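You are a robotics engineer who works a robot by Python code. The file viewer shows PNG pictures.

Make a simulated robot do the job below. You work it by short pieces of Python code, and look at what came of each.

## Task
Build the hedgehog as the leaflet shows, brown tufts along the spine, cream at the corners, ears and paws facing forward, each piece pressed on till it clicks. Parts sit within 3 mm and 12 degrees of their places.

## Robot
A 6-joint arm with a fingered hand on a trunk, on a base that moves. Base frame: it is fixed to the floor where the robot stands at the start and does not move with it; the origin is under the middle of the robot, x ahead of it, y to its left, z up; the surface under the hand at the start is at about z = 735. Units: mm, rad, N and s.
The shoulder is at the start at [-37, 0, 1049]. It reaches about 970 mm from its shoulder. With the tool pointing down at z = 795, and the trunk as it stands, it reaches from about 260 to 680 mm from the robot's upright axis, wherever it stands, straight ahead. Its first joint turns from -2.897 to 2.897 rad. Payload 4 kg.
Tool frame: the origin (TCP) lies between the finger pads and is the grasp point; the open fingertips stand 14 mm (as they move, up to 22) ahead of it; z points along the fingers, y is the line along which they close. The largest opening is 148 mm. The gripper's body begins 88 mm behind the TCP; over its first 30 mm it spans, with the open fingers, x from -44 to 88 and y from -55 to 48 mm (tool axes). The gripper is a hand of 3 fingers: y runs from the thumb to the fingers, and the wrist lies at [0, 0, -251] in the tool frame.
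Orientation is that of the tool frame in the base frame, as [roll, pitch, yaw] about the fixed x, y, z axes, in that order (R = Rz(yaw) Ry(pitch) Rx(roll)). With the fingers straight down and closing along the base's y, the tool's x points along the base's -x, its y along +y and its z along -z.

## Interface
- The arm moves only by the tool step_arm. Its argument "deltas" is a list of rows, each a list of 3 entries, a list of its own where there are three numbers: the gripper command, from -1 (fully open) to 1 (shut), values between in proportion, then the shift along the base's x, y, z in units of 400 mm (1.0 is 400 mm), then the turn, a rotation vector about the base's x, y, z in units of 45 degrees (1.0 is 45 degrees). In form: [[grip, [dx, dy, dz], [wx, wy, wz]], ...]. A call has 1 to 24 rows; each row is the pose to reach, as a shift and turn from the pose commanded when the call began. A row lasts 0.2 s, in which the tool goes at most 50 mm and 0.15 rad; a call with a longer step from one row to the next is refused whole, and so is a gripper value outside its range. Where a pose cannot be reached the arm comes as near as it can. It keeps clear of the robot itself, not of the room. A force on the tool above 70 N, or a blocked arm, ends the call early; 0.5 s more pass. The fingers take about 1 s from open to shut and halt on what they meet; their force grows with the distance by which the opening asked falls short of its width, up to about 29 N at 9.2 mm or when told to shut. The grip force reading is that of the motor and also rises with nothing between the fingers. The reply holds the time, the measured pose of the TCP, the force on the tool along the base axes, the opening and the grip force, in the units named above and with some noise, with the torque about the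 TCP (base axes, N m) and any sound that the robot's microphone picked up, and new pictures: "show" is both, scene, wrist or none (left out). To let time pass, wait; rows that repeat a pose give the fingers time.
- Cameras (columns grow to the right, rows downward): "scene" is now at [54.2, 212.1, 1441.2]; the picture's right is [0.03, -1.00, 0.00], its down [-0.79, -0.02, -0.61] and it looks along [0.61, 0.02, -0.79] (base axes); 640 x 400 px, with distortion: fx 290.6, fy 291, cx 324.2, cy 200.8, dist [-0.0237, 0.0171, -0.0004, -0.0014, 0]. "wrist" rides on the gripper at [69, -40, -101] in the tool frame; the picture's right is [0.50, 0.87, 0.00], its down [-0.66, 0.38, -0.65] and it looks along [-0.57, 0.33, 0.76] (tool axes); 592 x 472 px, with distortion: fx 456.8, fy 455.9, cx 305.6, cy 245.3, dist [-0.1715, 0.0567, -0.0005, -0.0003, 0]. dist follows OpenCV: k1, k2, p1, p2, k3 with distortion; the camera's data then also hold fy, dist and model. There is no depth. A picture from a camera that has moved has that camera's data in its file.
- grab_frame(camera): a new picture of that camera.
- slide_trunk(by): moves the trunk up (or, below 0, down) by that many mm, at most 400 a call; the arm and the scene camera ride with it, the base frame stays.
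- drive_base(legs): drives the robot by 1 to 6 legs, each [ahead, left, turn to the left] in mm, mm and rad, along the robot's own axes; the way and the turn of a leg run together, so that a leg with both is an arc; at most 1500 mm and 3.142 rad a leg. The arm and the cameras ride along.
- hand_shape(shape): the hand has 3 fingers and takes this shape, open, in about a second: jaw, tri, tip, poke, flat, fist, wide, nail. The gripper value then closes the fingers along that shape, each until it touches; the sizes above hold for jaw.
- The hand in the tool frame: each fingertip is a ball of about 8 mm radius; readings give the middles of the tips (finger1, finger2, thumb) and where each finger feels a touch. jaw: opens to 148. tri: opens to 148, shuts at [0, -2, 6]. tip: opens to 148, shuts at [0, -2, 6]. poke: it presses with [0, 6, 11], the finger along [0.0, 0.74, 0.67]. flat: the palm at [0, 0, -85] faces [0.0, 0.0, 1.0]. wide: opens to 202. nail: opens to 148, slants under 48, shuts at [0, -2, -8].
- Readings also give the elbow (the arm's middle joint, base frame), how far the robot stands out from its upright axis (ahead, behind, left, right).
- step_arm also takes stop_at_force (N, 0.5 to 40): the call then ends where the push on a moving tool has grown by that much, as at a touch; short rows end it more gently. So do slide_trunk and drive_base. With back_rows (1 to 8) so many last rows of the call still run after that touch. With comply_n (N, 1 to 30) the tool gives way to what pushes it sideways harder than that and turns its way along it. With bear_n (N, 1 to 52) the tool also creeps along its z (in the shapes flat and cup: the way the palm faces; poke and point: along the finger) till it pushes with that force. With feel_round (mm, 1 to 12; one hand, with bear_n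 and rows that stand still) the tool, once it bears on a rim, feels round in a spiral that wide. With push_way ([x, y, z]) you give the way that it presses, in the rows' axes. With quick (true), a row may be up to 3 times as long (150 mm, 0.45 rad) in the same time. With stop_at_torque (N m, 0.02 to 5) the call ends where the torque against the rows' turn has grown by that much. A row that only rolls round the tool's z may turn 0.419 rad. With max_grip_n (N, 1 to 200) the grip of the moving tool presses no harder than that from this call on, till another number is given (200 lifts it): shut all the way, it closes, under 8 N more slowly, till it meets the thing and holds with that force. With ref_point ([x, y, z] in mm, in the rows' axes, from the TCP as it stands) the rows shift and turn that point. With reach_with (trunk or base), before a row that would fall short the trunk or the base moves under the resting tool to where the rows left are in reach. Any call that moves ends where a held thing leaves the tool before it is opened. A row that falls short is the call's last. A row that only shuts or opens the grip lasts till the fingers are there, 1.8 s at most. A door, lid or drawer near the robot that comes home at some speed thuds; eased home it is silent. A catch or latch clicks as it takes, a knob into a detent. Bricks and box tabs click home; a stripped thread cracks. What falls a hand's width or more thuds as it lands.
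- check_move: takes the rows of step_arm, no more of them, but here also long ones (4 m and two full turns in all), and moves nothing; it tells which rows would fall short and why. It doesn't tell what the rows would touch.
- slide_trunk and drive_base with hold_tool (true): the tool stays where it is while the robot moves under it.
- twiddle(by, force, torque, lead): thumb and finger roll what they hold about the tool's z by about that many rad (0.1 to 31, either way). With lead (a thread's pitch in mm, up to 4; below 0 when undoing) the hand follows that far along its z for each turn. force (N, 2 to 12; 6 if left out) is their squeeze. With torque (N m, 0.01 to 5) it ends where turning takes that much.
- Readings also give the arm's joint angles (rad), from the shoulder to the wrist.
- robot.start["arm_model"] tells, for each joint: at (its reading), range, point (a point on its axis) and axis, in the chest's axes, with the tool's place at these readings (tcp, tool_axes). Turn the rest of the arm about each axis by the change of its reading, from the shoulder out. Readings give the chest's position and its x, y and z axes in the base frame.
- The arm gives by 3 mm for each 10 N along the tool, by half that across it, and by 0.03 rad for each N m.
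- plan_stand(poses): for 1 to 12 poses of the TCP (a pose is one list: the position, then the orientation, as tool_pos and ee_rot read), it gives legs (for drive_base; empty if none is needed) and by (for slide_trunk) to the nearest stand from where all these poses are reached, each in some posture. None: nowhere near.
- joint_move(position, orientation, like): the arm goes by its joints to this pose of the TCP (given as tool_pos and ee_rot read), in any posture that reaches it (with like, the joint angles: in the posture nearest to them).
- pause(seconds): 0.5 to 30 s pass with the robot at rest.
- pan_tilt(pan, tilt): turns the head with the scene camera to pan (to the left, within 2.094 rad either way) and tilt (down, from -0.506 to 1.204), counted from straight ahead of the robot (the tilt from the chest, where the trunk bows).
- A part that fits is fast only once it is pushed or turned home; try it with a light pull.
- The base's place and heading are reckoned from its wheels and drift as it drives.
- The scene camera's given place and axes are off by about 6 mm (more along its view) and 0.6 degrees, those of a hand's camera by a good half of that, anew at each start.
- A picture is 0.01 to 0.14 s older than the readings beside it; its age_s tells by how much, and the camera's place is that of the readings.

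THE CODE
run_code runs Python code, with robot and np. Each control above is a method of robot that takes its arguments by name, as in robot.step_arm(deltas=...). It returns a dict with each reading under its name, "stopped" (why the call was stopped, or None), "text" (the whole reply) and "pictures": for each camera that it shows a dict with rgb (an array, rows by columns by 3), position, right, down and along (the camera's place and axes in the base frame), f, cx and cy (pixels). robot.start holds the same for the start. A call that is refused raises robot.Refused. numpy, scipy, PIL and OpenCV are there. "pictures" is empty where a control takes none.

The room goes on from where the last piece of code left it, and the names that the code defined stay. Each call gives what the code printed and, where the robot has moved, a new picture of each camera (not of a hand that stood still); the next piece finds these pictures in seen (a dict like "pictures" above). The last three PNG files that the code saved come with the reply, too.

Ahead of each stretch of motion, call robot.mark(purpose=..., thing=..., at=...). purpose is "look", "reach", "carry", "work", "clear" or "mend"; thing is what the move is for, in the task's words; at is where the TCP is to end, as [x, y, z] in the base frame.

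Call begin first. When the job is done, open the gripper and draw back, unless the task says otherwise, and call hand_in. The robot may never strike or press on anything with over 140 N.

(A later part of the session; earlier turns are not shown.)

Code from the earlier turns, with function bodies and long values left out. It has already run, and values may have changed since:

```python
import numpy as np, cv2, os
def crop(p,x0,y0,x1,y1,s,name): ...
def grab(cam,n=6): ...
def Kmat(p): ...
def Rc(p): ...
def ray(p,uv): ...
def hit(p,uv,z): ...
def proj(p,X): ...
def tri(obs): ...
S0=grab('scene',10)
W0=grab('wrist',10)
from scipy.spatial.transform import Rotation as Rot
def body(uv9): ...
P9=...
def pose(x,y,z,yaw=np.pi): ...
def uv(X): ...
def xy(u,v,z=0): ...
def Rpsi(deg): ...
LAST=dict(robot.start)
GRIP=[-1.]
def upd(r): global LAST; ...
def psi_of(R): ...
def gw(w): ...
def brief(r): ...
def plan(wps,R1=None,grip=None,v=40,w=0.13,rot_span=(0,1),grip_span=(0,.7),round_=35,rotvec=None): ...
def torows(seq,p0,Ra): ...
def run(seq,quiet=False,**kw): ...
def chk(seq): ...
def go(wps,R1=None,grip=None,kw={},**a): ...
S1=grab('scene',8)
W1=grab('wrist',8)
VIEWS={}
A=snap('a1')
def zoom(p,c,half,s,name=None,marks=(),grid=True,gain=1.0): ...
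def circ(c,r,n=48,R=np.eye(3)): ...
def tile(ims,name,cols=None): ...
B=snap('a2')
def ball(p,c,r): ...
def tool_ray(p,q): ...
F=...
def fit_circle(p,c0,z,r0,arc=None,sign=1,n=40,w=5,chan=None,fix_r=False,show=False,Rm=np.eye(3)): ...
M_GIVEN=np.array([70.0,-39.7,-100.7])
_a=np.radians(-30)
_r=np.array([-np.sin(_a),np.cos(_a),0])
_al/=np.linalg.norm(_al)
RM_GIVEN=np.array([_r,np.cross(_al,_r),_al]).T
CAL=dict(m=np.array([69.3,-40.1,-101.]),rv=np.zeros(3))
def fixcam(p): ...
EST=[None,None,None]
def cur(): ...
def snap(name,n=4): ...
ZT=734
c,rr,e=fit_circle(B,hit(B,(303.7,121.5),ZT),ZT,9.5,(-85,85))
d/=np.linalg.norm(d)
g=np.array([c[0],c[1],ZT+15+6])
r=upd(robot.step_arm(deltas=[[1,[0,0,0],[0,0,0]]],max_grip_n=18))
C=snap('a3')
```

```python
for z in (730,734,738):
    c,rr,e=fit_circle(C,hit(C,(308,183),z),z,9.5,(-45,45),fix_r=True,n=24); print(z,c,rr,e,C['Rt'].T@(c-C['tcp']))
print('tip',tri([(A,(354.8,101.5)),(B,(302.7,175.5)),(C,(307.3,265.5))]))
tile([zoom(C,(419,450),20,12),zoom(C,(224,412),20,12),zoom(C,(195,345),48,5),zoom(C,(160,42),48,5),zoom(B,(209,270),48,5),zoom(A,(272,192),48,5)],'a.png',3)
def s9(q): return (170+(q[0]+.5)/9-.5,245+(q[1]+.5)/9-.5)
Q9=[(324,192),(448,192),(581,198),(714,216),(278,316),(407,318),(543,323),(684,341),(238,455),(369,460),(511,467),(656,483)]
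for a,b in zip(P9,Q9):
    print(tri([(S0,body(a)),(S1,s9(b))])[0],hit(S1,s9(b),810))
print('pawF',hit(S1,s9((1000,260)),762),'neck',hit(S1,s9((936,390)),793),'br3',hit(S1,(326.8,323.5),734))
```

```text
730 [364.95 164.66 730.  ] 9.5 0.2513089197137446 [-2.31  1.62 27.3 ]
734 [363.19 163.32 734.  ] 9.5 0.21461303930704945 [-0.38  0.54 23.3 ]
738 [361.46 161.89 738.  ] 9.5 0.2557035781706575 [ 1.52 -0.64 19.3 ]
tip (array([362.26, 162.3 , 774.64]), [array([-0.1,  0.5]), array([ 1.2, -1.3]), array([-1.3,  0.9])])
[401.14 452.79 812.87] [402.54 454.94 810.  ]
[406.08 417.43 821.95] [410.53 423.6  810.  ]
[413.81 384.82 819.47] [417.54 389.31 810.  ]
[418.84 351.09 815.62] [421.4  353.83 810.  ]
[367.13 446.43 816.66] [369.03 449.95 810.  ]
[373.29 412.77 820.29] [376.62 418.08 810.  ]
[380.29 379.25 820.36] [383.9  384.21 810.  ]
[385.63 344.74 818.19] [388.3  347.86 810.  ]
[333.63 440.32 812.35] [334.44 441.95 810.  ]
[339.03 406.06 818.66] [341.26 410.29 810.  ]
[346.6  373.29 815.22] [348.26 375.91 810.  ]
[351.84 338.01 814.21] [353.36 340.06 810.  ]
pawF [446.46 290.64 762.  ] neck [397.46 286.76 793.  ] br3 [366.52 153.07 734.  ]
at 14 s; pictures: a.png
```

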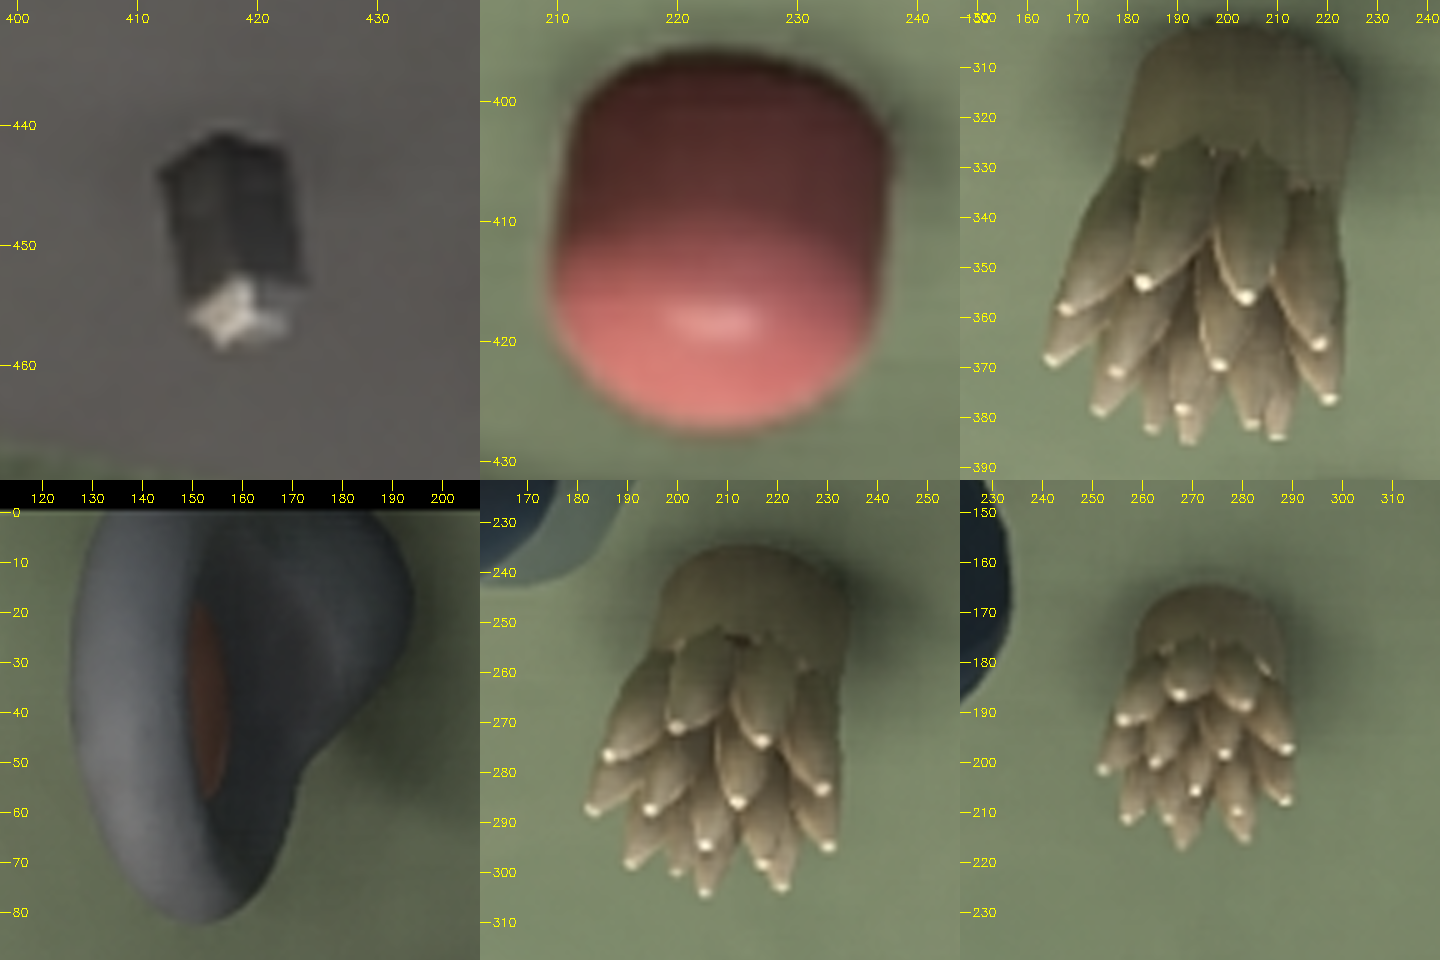

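```python
ZT=735
robot.mark(purpose='carry',thing='brown tuft',at=[363,452,840])
p0,_=cur()
r=go([p0+[0,0,60],(368,250,890),(372,425,910)],Rpsi(8),None,v=45,round_=60)
D=snap('a4')
crop(D,0,0,592,472,2,'a.png')
```

```text
16.9 | [370.7, 426.6, 908.6] | wrist_for [0.2, 0.4, 0.1] | moment [0.01, 0.01, 0.0] | gripper_w 15.0 | finger_fo 12.5 | fingertip [[13.1, 7.2, 5.5], [-12.1, 7.4, 4.1], [-0.3, -15.0, 6.1]] | joint ang [-0.99, 0.6, 0.0, 1.424, -0.173, 1.026, -0.414] | psi 7.7 z [-0.005 -0.002 -1.   ]
   >> None ['touch: [[8.0, 5.6, 5.6], [-8.1, 4.2, 5.8], [-0.1, -9.8, 5.9]]', "joints allow a turn about the tool's z of: [3.316, -2.443]", 'stops so far: 1']
at 17 s; pictures: scene, wrist, a.png
```

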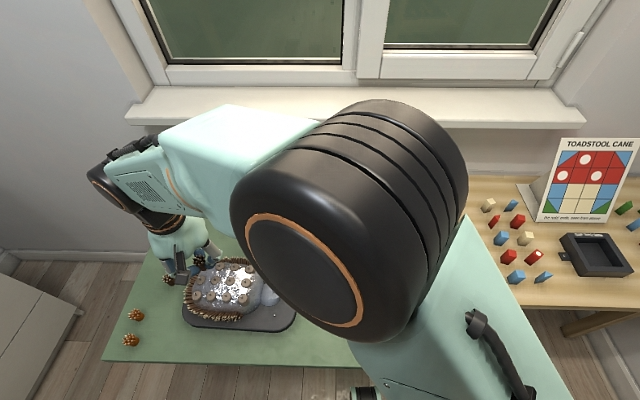

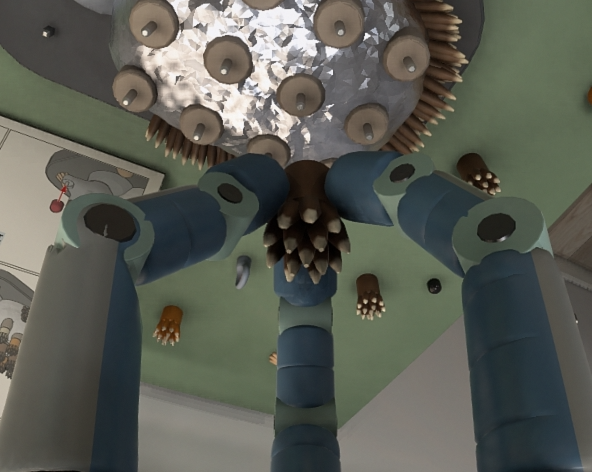

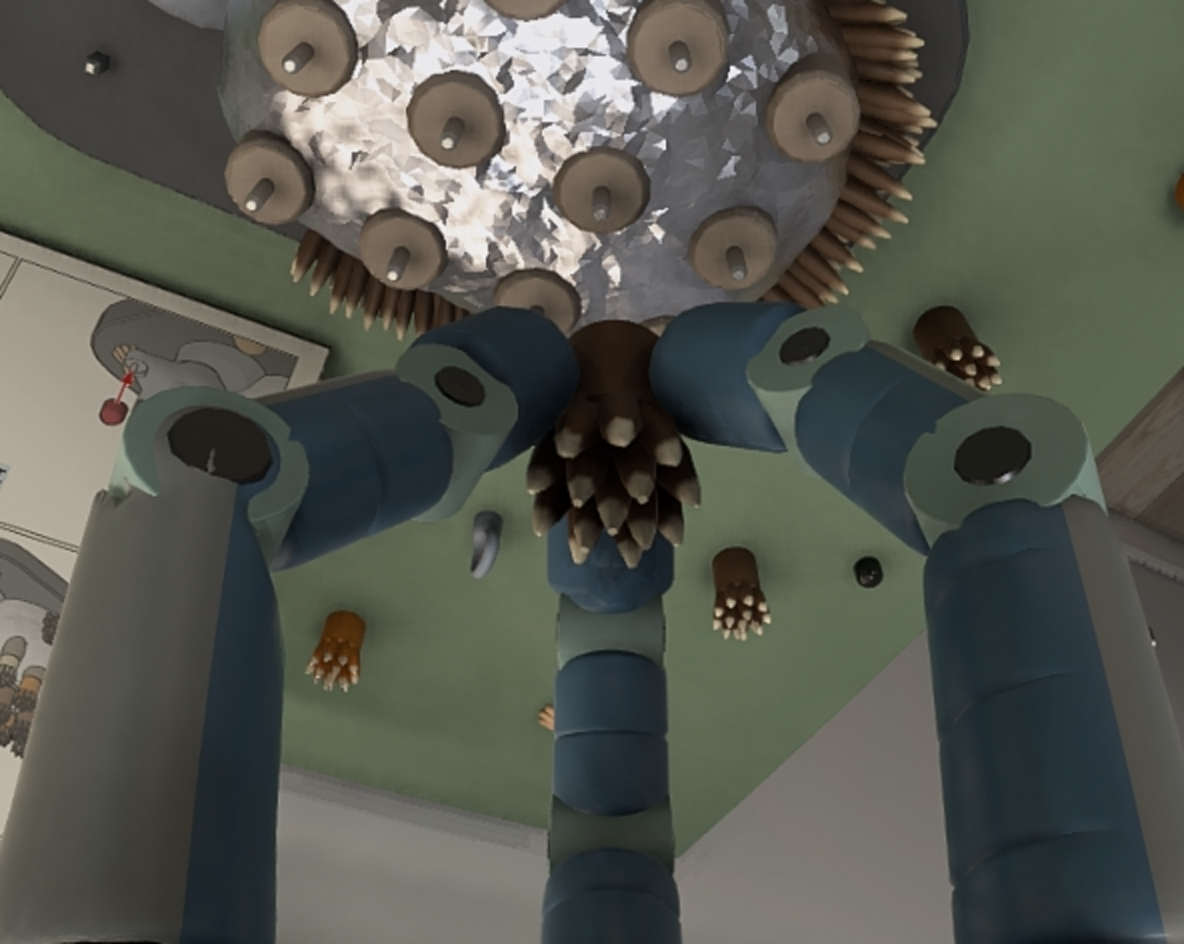

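```python
def h2(q): return ((q[0]+.5)/2-.5,(q[1]+.5)/2-.5)
for z in (820,826,832): print(z,hit(D,h2((738,275)),z),hit(D,h2((601,214)),z),hit(D,h2((450,141)),z),hit(D,h2((290,65)),z))
print('pawF',hit(D,h2((93,64)),762))
def held(p,zt,r=9.5,arc=(-40,40),c0=(0,0),**k):
    R=p['Rt']@np.diag([1,-1,-1.]); c=p['tcp']+p['Rt']@np.array([c0[0],c0[1],zt])
    c,rr,e=fit_circle(p,c,c[2],r,arc,fix_r=True,n=24,Rm=R,**k); return p['Rt'].T@(c-p['tcp']),c,e
print(held(C,22.5),held(D,22.5))
t=hit(D,h2((738,275)),826)
r=go([(t[0],t[1],874)],Rpsi(8),None,v=25)
E=snap('a5')
zoom(E,(306,130),100,6,'a.png',gain=1.3)
```

```text
820 [366.85 459.69 820.  ] [374.3  425.82 820.  ] [380.27 390.42 820.  ] [385.89 355.07 820.  ]
826 [364.98 457.09 826.  ] [372.19 424.29 826.  ] [377.98 390.   826.  ] [383.42 355.78 826.  ]
832 [363.11 454.48 832.  ] [370.09 422.75 832.  ] [375.68 389.59 832.  ] [380.95 356.48 832.  ]
pawF [440.73 302.31 762.  ]
(array([ 0.04,  0.3 , 22.5 ]), array([362.8 , 163.03, 734.8 ]), np.float64(0.2920864599786891)) (array([-0.75,  0.73, 22.5 ]), array([371.36, 426.89, 885.78]), np.float64(0.09633782315687633))
17.9 | [365.1, 458.9, 873.7] | wrist_for [0.0, -0.4, -0.8] | moment [-0.03, 0.01, 0.02] | gripper_w 15.2 | finger_fo 12.7 | fingertip [[13.1, 7.2, 5.5], [-12.1, 7.4, 4.1], [0.0, -14.9, 4.8]] | joint ang [-1.009, 0.717, 0.0, 1.321, -0.182, 1.011, -0.396] | psi 8.3 z [ 0.002  0.004 -1.   ]
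   >> None ['touch: [[8.8, 4.5, 5.6], [-8.2, 4.6, 5.5], [-0.1, -10.4, 5.9]]', "joints allow a turn about the tool's z of: [3.316, -2.618]", 'stops so far: 1']
at 18 s; pictures: scene, wrist, a.png
```

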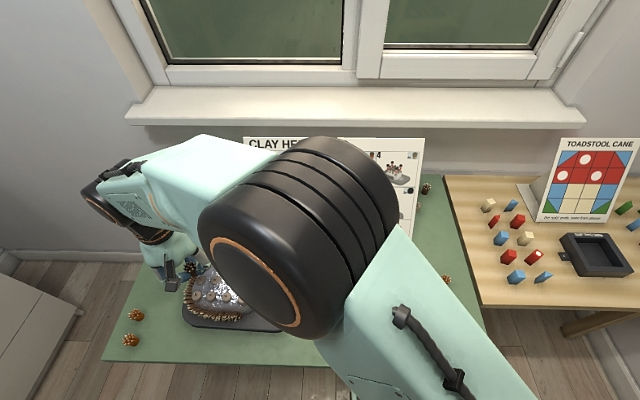

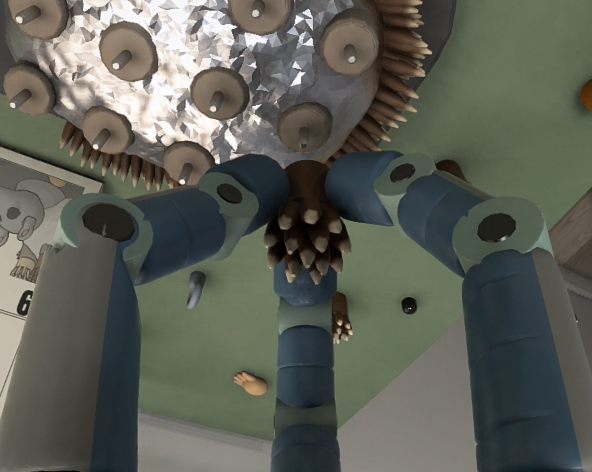

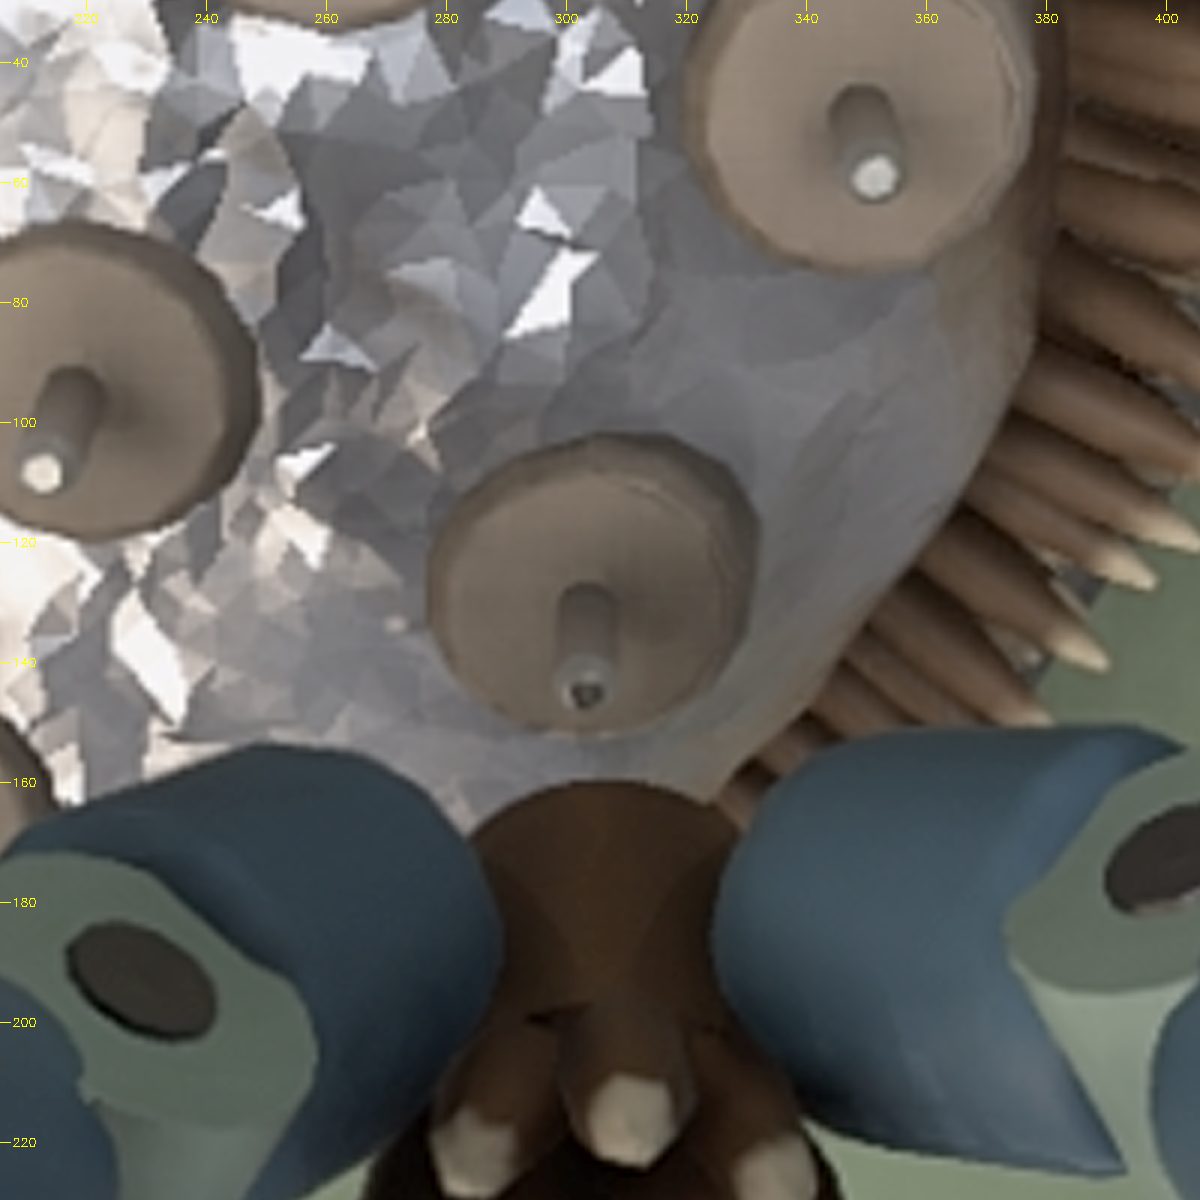

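```python
from scipy.optimize import least_squares
from scipy.ndimage import gaussian_filter,map_coordinates
def blob(p,q,r=3.2,sign=1):
    g=p['rgb'].astype(float).mean(2)*sign; q=np.array(q,float)
    for it in range(6):
        x0,y0=int(round(q[0])),int(round(q[1])); Y,X=np.mgrid[y0-7:y0+8,x0-7:x0+8]; ok=(Y>=0)&(Y<472)&(X>=0)&(X<592)
        v=g[np.clip(Y,0,471),np.clip(X,0,591)]; d=np.hypot(X-q[0],Y-q[1]); m=(d<=r+1.2)&ok
        lo,hi=np.percentile(v[m],20),v[m].max(); w=np.clip((v-lo)/(hi-lo+1e-6)-.35,0,.4)*m
        q=np.array([(w*X).sum(),(w*Y).sum()])/w.sum()
    return q
OBS={}
OBS['a4']={k:blob(D,h2(q),2.8) for k,q in {(3,0):(290,65),(2,0):(450,141),(1,0):(601,214),(0,0):(738,275),(3,1):(251,204),(2,1):(394,274),(1,-1):(682,63),(0,-1):(824,137)}.items()}
OBS['a5']={k:blob(E,q,3.2) for k,q in {(2,0):(116,66),(1,0):(212.5,108),(3,1):(13,105),(2,1):(95.5,145),(1,1):(182,182),(1,-1):(255,14),(0,-1):(351.5,59)}.items()}
OBS['a5'][(0,0)]=np.array([303.2,145.0])
for k in OBS['a5']:
    if k in OBS['a4']: print(k,tri([(D,OBS['a4'][k]),(E,OBS['a5'][k])]))
tile([zoom(p,OBS[n][k],12,8,marks=[OBS[n][k]],grid=False) for n,p in(('a4',D),('a5',E)) for k in OBS[n]],'a.png',8)
def pinpos(h,k):
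    i,j=k; x0,y0,th,pa,pb=h[:5]; a=np.array([np.cos(th),np.sin(th)]); b=np.array([-a[1],a[0]])
    q=np.array([x0,y0])+a*pa*(i-1.5)+b*pb*j
    return np.array([q[0],q[1],h[5+i+4*abs(j)]])
def shifted(p,d):
    q=dict(p); Rr=Rot.from_rotvec(d[3:6]).as_matrix(); q['position']=p['tcp']+d[:3]+Rr@(p['position']-p['tcp'])
    for k in('right','down','along'): q[k]=Rr@p[k]
    return q
def ba(names,h0):
    def res(x):
        h=x[:13]; out=[]
        for n,nm in enumerate(names):
            d=x[13+6*n:19+6*n]; q=shifted(VIEWS[nm],d); ks=list(OBS[nm])
            out+=list(((proj(q,[pinpos(h,k) for k in ks])-np.array([OBS[nm][k] for k in ks]))/.25).ravel()); out+=list(d[:3]/.5)+list(d[3:]/.002)
        out+=list((h[5:]-h0[5:])/10)
        return np.array(out)
    o=least_squares(res,np.r_[h0,np.zeros(6*len(names))],x_scale=np.r_[1,1,.01,np.ones(10),np.tile([1,1,1,.01,.01,.01],len(names))],loss='soft_l1')
    return o
h0=np.r_[375,407,np.radians(-80),34.5,34.5,[826]*8]
o=ba(['a4','a5'],h0); H=o.x[:13]; print(H,np.degrees(H[2]),o.x[13:].reshape(-1,6),np.sqrt(np.mean(o.fun**2)))
print(np.sqrt(np.diag(np.linalg.inv(o.jac.T@o.jac)))[:13])
```

```text
(2, 0) (array([377.13, 389.7 , 831.73]), [array([0. , 1.8]), array([-0.1, -2.2])])
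(1, 0) (array([370.88, 422.98, 832.04]), [array([0.1, 2. ]), array([-0.2, -2.4])])
(3, 1) (array([416.44, 362.61, 825.58]), [array([0.2, 1.7]), array([-0.3, -2.1])])
(2, 1) (array([409.9 , 395.85, 830.85]), [array([0.3, 1.7]), array([-0.4, -2. ])])
(1, -1) (array([337.64, 417.  , 829.48]), [array([-0.3,  1.7]), array([ 0.3, -2.2])])
(0, -1) (array([331.32, 450.33, 825.27]), [array([-0.2,  1.7]), array([ 0.2, -2.1])])
(0, 0) (array([364.11, 455.84, 830.41]), [array([0.3, 1.7]), array([-0.4, -2.1])])
[374.37 406.47  -1.39  34.11  34.16 827.96 831.1  830.92 827.56 824.62 829.33 829.09 824.31] -79.50007612983728 [[ 0.47  0.28  0.38  0.   -0.    0.  ]
 [-0.47 -0.28 -0.47 -0.    0.   -0.  ]] 0.4589582346804744
[1.22 0.49 0.   0.53 0.54 2.6  2.55 2.55 2.62 2.65 2.57 2.58 2.65]
at 18 s; pictures: a.png
```

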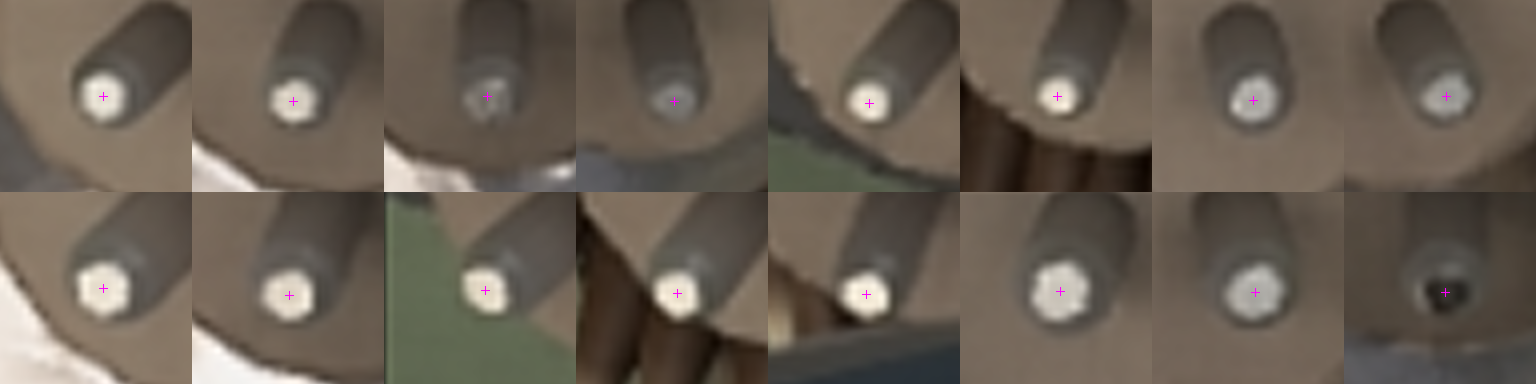

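```python
def ba(names,h0,pitch=True):
    def res(x):
        h=x[:13]; out=[]
        for n,nm in enumerate(names):
            d=x[13+6*n:19+6*n]; q=shifted(VIEWS[nm],d); ks=list(OBS[nm])
            out+=list(((proj(q,[pinpos(h,k) for k in ks])-np.array([OBS[nm][k] for k in ks]))/.25).ravel()); out+=list(d[:3]/.6)+list(d[3:]/.002)
        out+=list((h[5:]-h0[5:])/10)+(list((h[3:5]-34)/.02) if pitch else [])
        return np.array(out)
    return least_squares(res,np.r_[h0,np.zeros(6*len(names))],x_scale=np.r_[1,1,.01,np.ones(10),np.tile([1,1,1,.01,.01,.01],len(names))],loss='soft_l1')
o=ba(['a4','a5'],h0); H=o.x[:13]; print(H)
def pin_in_tool(nm,k,o,n):
    p=VIEWS[nm]; q=shifted(p,o.x[13+6*n:19+6*n]); X=pinpos(o.x[:13],k)
    c=Rc(q).T@(X-q['position']); return p['position']+Rc(p)@c
X=pin_in_tool('a5',(0,0),o,1); ht,hc,e=held(E,22.5); print(X,ht,hc,e)
p0,Ra=cur(); d=X+[0,0,3]-hc; print(d)
r=go([p0+d],None,None,v=12)
F1=snap('a6')
OBS['a6']={}
zoom(F1,(306,130),130,5,'a.png',gain=1.3,marks=[proj(F1,pinpos(H,(i,j))) for i in range(4) for j in(-1,0,1)])
```

```text
[374.1  406.42  -1.39  34.    34.   828.55 831.68 831.48 828.1  825.19 829.91 829.7  824.91]
[365.27 456.9  828.99] [-0.73  0.76 22.5 ] [366.41 459.34 851.31] 0.09941743081211488
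[ -1.13  -2.44 -19.32]
18.6 | [364.7, 454.4, 855.3] | wrist_for [-0.6, -0.4, -0.1] | moment [0.02, 0.02, 0.03] | gripper_w 15.2 | finger_fo 12.5 | fingertip [[13.1, 7.2, 5.5], [-12.1, 7.4, 4.1], [0.0, -14.9, 4.8]] | joint ang [-1.004, 0.735, 0.0, 1.347, -0.185, 0.965, -0.393] | psi 8.3 z [ 0.004  0.004 -1.   ]
   >> None ['touch: [[8.1, 5.3, 6.0], [-8.0, 3.8, 4.8], [0.8, -9.9, 5.1]]', "joints allow a turn about the tool's z of: [3.316, -2.618]", 'stops so far: 1']
at 19 s; pictures: scene, wrist, a.png
```

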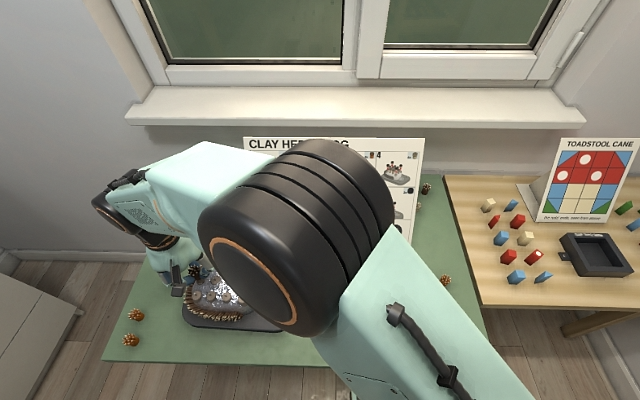

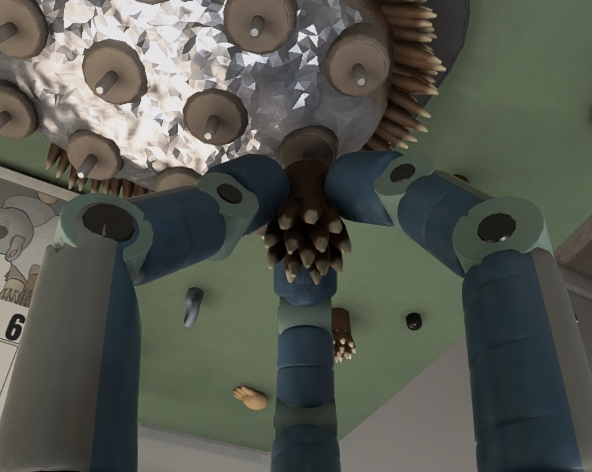

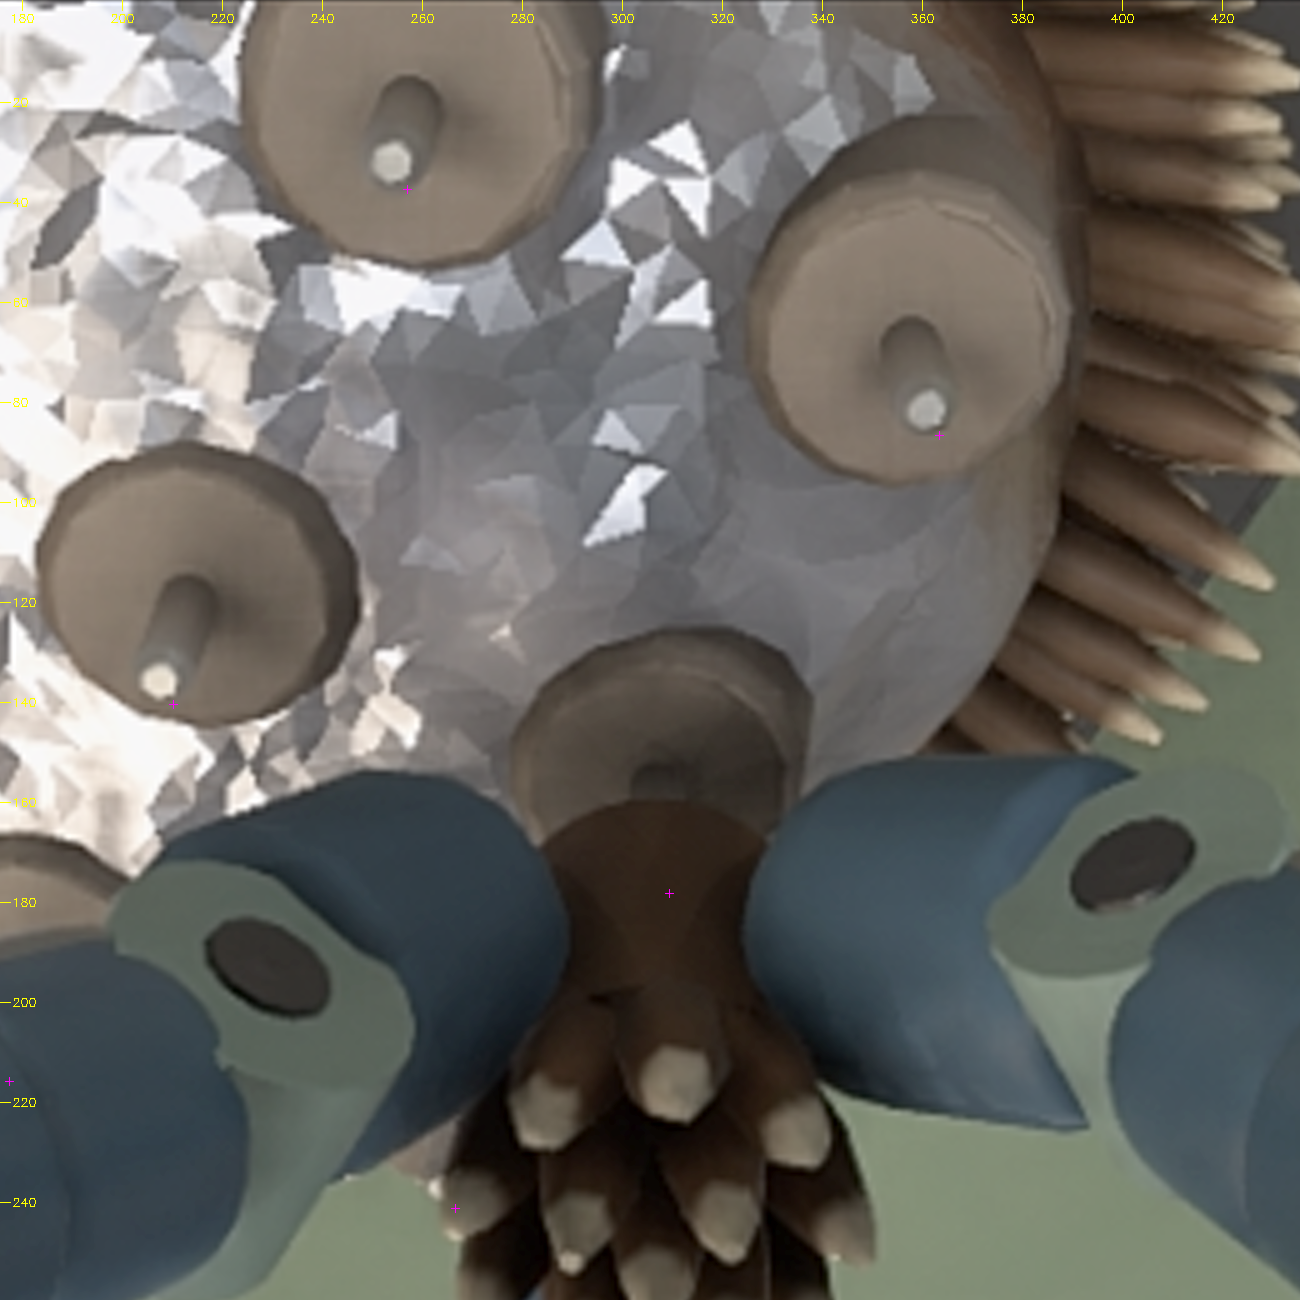

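```python
OBS['a6']={k:blob(F1,q,3.6) for k,q in {(1,0):(207,135.8),(1,-1):(253.7,32),(0,-1):(360.7,81.3),(2,0):(99.5,90),(2,1):(81,175)}.items()}
print(OBS['a6'])
o=ba(['a4','a5','a6'],h0); H=o.x[:13]; print(H,o.x[13:].reshape(-1,6),np.sqrt(np.mean(o.fun**2)))
print('true move',F1['tcp']+o.x[25:28]-E['tcp']-o.x[19:22],'commanded',d)
X=pin_in_tool('a6',(0,0),o,2); ht,hc,e=held(F1,22.5); print(X,ht,hc,e,X-hc)
for z in (816,817,818,819,820): print(z,proj(F1,circ([X[0],X[1],z],1.9)).min(0),proj(F1,circ([X[0],X[1],z],1.9)).max(0))
```

```text
{(1, 0): array([207.5 , 135.79]), (1, -1): array([254.12,  31.97]), (0, -1): array([360.92,  81.46]), (2, 0): array([99.27, 89.89]), (2, 1): array([ 80.38, 174.76])}
[373.83 406.01  -1.39  34.    34.   828.3  831.5  831.4  827.98 824.84 829.68 829.48 824.76] [[ 0.21 -0.05  0.11  0.   -0.    0.  ]
 [-0.73 -0.73 -0.65 -0.    0.   -0.  ]
 [ 0.3   0.98  0.3   0.   -0.   -0.  ]] 0.4939105221849675
true move [  0.25  -1.53 -18.31] commanded [ -1.13  -2.44 -19.32]
[364.23 455.15 828.  ] [-0.74  0.73 22.5 ] [365.64 456.08 832.04] 0.09437072621602943 [-1.4  -0.93 -4.04]
816 [301.42 150.65] [312.38 160.19]
817 [301.41 152.08] [312.42 161.65]
818 [301.39 153.53] [312.46 163.13]
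819 [301.38 155.  ] [312.5  164.62]
820 [301.36 156.48] [312.54 166.13]
at 19 s; pictures: none, as the robot has not moved
```

```python
robot.mark(purpose='work',thing='brown tuft',at=[364,455,839])
rows=[[1,[-1.3/400,-.8/400,-z/400],[0,0,0]] for z in (1.5,4,7,10,13,16,18)]
r=upd(robot.step_arm(deltas=rows,stop_at_force=4)); brief(r)
G=snap('a7'); zoom(G,(306,150),100,6,'a.png',gain=1.3); print(G['tcp'],held(G,22.5))
```

```text
20.5 | [364.1, 453.0, 842.5] | wrist_for [0.3, 0.7, 0.9] | moment [0.0, 0.01, -0.05] | gripper_w 16.3 | finger_fo 17.3 | fingertip [[12.8, 6.7, 5.1], [-12.1, 7.4, 4.1], [-0.7, -14.4, 4.9]] | joint ang [-1.002, 0.749, 0.0, 1.36, -0.188, 0.939, -0.387] | psi 8.3 z [ 0.004  0.004 -1.   ]
   >> stopped in row 7: the force on the tool changed by as much as was asked; the commanded pose now lies on the row's line, as far along as the tool got ['touch: [[9.2, 5.4, 4.6], [-8.2, 5.1, 4.8], [-0.2, -9.1, 5.5]]', "joints allow a turn about the tool's z of: [3.316, -2.618]", 'heard: snap', 'stops so far: 1', "stopped in row 7: the force on the tool changed by as much as was asked; the commanded pose now lies on the row's line, as far along as the tool got"]
[363.61 453.09 842.62] (array([-0.83, -1.39, 22.5 ]), array([364.71, 451.94, 820.12]), np.float64(1.11346939032194))
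at 20 s; pictures: scene, wrist, a.png
```

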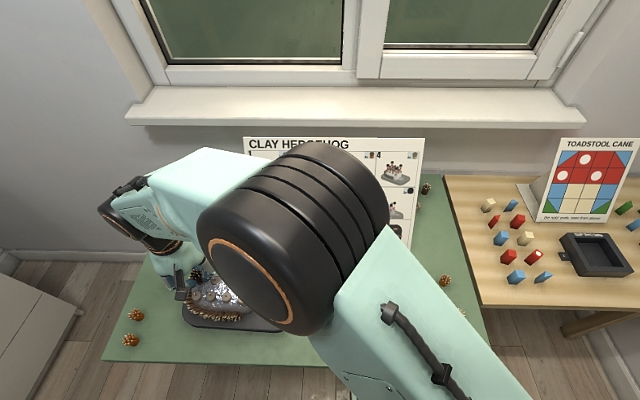

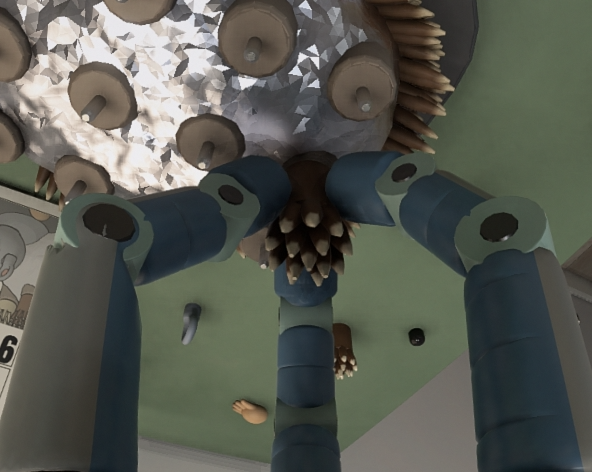

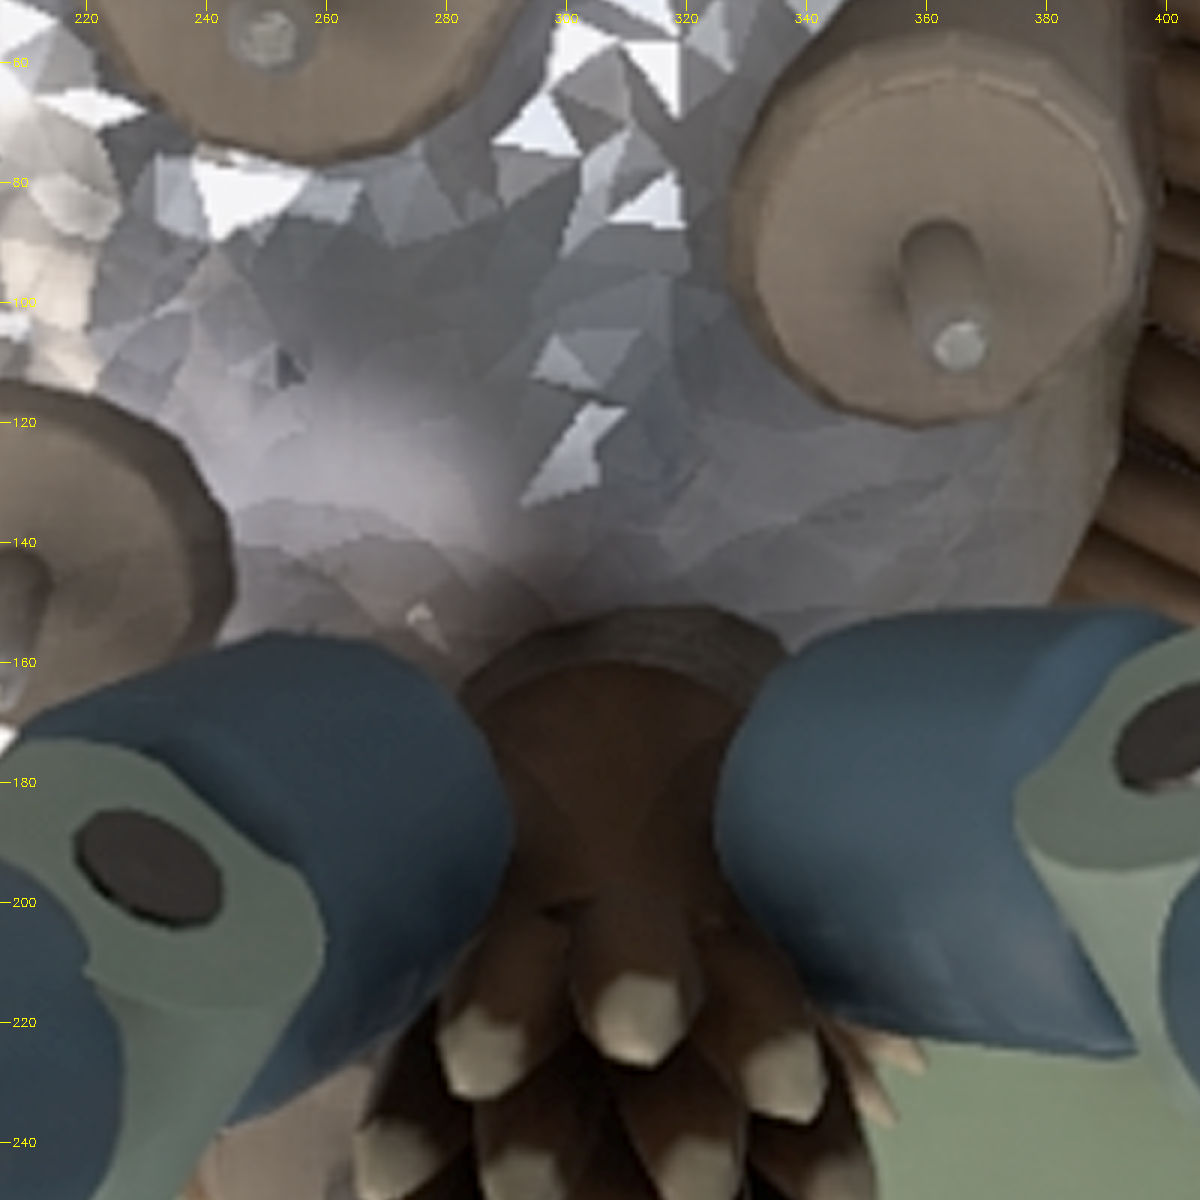

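```python
OBS['a7']={k:blob(G,q,4) for k,q in {(1,0):(202,166),(1,-1):(250,56),(0,-1):(365.5,107),(2,0):(86,117)}.items()}
print(OBS['a7'])
o=ba(['a4','a5','a6','a7'],h0); H=o.x[:13]; print(H,o.x[13:].reshape(-1,6),np.sqrt(np.mean(o.fun**2)))
X=pin_in_tool('a7',(0,0),o,3); print(X,G['Rt'].T@(X-G['tcp']))
for dz in (8,9,10,11,12): print(dz,proj(G,circ(X-[0,0,dz],9.5)).min(0))
Y=pin_in_tool('a7',(0,-1),o,3)
for dz in (8,9,10,11,12): print(dz,fit_circle(G,Y,Y[2]-dz,2,(-80,80),w=3),Y)
zoom(G,(330,130),70,9,'a.png',gain=1.6,marks=[proj(G,circ(X-[0,0,10],9.5)),proj(G,circ(Y-[0,0,10],9.5))])
```

```text
{(1, 0): array([201.06, 167.62]), (1, -1): array([250.09,  55.75]), (0, -1): array([365.38, 106.33]), (2, 0): array([ 84.89, 118.21])}
[373.86 405.55  -1.39  33.99  34.01 828.51 831.91 831.73 828.32 824.94 829.85 829.78 825.08] [[ 0.22 -0.47  0.34 -0.   -0.    0.  ]
 [-0.73 -1.16 -0.41 -0.    0.    0.  ]
 [ 0.27  0.52  0.59  0.   -0.    0.  ]
 [ 0.01  0.96 -0.66  0.    0.   -0.  ]] 1.093016910336136
[364.55 454.71 829.17] [-1.1   1.42 13.46]
8 [278.27 162.85]
9 [278.41 161.19]
10 [278.55 159.55]
11 [278.68 157.92]
12 [278.82 156.31]
8 (array([330.59, 447.62, 817.56]), np.float64(1.9029237122527767), np.float64(0.09776935070648583)) [331.15 448.36 825.56]
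9 (array([330.83, 447.98, 816.56]), np.float64(1.9191249967547848), np.float64(0.09676841189372973)) [331.15 448.36 825.56]
10 (array([331.07, 448.33, 815.56]), np.float64(1.9353080324954688), np.float64(0.09785315951844475)) [331.15 448.36 825.56]
11 (array([331.31, 448.69, 814.56]), np.float64(1.9497543204380101), np.float64(0.09785308317404219)) [331.15 448.36 825.56]
12 (array([331.55, 449.04, 813.56]), np.float64(1.9608340095355854), np.float64(0.09563755003831617)) [331.15 448.36 825.56]
at 20 s; pictures: a.png
```

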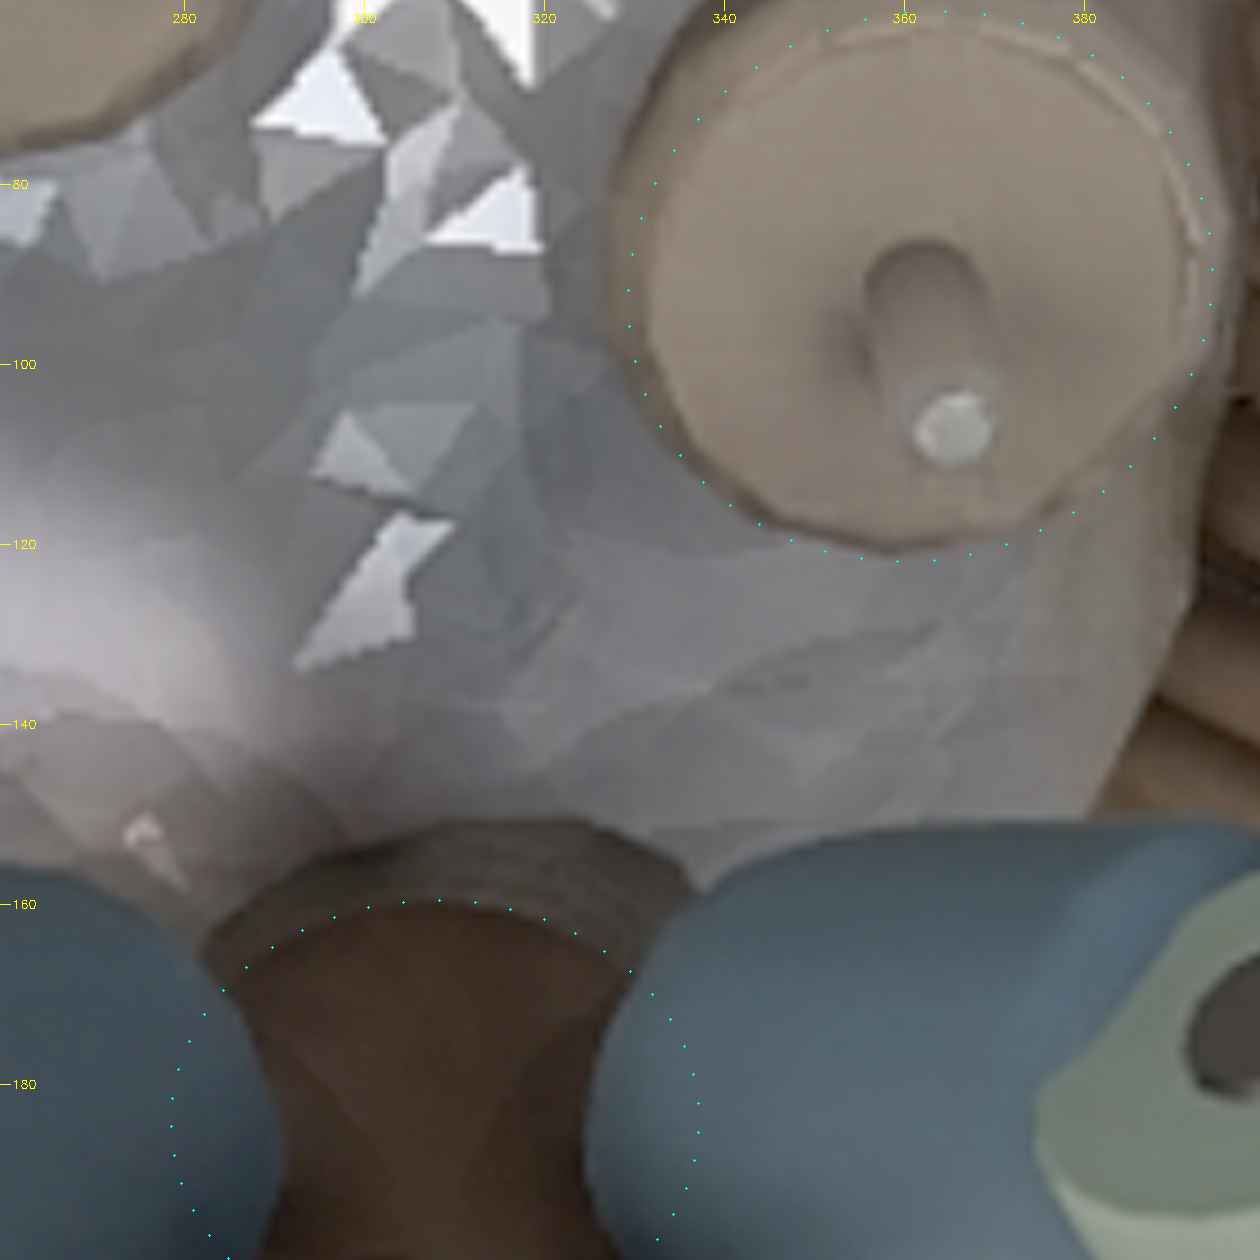

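```python
rows=[[1,[0,0,z/400],[0,0,0]] for z in (.8,1.6,2.4,3.2)]
r=upd(robot.step_arm(deltas=rows,stop_at_force=2.5)); brief(r)
G2=snap('a8'); zoom(G2,(330,130),70,6,'a.png',gain=1.6)
```

```text
21.5 | [364.0, 452.7, 842.7] | wrist_for [-0.7, 0.6, 0.3] | moment [0.0, 0.04, 0.0] | gripper_w 15.7 | finger_fo 17.0 | fingertip [[12.7, 7.5, 4.6], [-12.1, 7.4, 4.1], [-0.7, -14.4, 4.9]] | joint ang [-1.002, 0.747, 0.0, 1.361, -0.188, 0.939, -0.387] | psi 8.3 z [ 0.002  0.004 -1.   ]
   >> stopped in row 2: the force on the tool changed by as much as was asked; the commanded pose now lies on the row's line, as far along as the tool got ['touch: [[9.6, 4.3, 4.9], [-8.4, 5.7, 5.3], [0.2, -9.3, 5.1]]', "joints allow a turn about the tool's z of: [3.316, -2.618]", 'stops so far: 1', "stopped in row 2: the force on the tool changed by as much as was asked; the commanded pose now lies on the row's line, as far along as the tool got"]
at 21 s; pictures: scene, wrist, a.png
```

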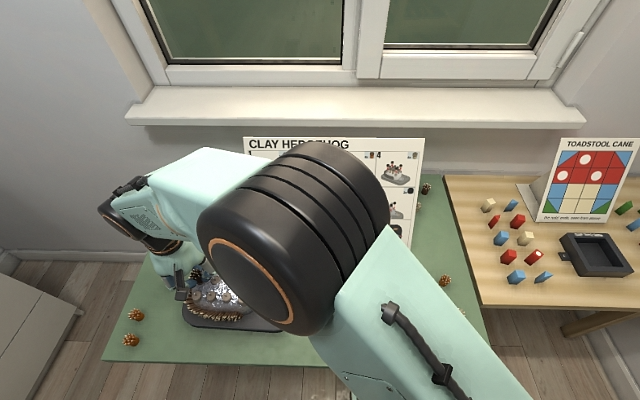

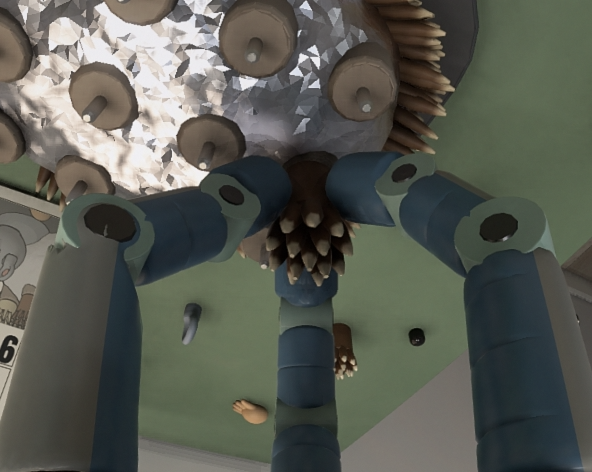

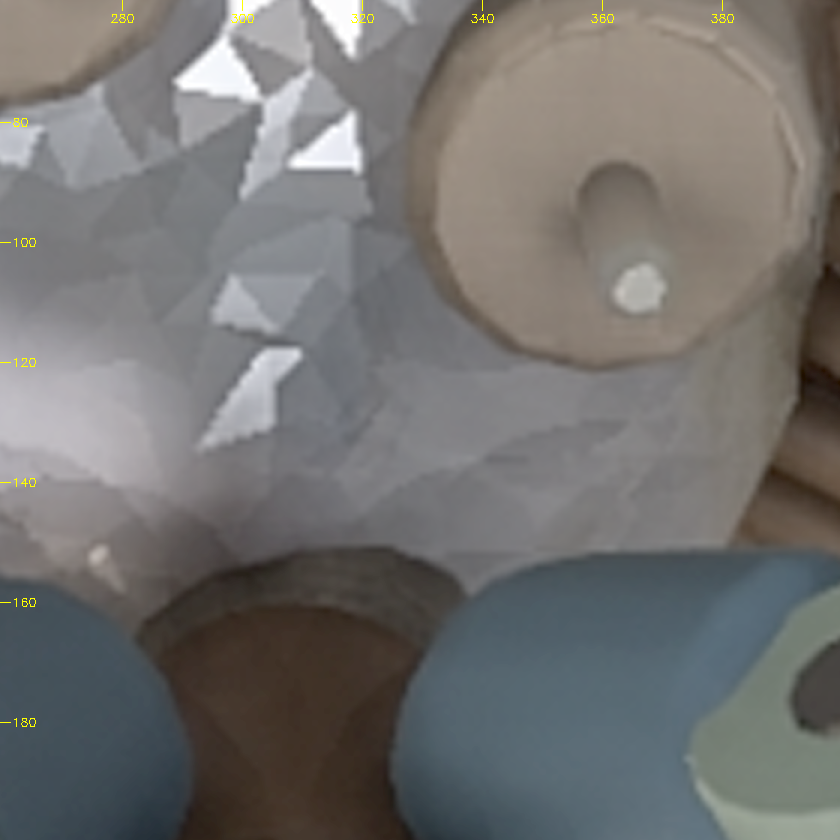

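```python
c4,_,e=fit_circle(W1,hit(W1,(229,200),ZT),ZT,9.5,(-80,80),fix_r=True); print(c4,uv(c4),e)
cc4,_,e=fit_circle(W1,hit(W1,(284,173),ZT),ZT,9.5,(-80,80),fix_r=True); print(cc4,uv(cc4),e)
print('leaf',uv(hit(W1,(378.5,89.5),ZT+2)),uv(hit(W1,(291.5,215.5),ZT+2)),uv(hit(W1,(315.5,352),1005)))
def release_go(wps,R1=None,w=36,grip=None,lift=45,**a):
    p0,Ra=cur(); GRIP[0]=gw(w)
    a.setdefault('grip_span',(.3,.8)); a.setdefault('rot_span',(.22,1)); a.setdefault('v',45); a.setdefault('round_',60)
    seq=plan([p0+(-Ra[:,2])*lift*0+np.array([0,0,lift*2])]+list(wps),R1,grip,**a)
    seq=[(gw(w),p0,Ra)]+seq
    idx=np.unique(np.linspace(0,len(seq)-1,min(24,len(seq))).round().astype(int))
    t=robot.check_move(deltas=torows([seq[i] for i in idx],p0,Ra))['text']
    if 'would fall short' in t: GRIP[0]=1; raise RuntimeError(t)
    return seq
seq=release_go([xy(150,-250,930),xy(300,-380,915),c4+[-2,-6,135]],Rpsi(8),grip=gw(40))
print(len(seq)); print(np.array([uv(s[1]) for s in seq]))
```

```text
[813.64 -40.21 735.  ] [ 484.17 -347.81  735.  ] 0.004565705619010176
[750.32 -11.73 735.  ] [ 428.63 -306.14  735.  ] 0.748673028045695
leaf [ 280.79 -270.86  737.  ] [ 469.06 -269.59  737.  ] [ 381.92 -291.59 1005.  ]
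24
[[ 153.01  231.87  842.83]
 [ 153.01  231.87  851.81]
 [ 153.01  231.87  878.75]
 [ 152.93  218.76  919.9 ]
 [ 152.66  176.5   932.34]
 [ 152.38  131.6   932.24]
 [ 152.1    86.7   931.98]
 [ 151.82   41.8   931.71]
 [ 151.54   -3.1   931.45]
 [ 151.26  -48.    931.19]
 [ 150.98  -92.9   930.92]
 [ 150.7  -137.81  930.66]
 [ 150.42 -182.71  930.4 ]
 [ 155.15 -227.17  929.66]
 [ 174.71 -267.23  927.56]
 [ 206.32 -298.81  924.37]
 [ 240.15 -328.13  920.98]
 [ 275.31 -355.65  917.04]
 [ 316.54 -371.19  909.95]
 [ 360.13 -371.1   900.04]
 [ 403.27 -364.71  889.31]
 [ 446.4  -358.33  878.58]
 [ 472.28 -354.5   872.15]
 [ 480.91 -353.22  870.  ]]
at 21 s; pictures: scene, wrist
```

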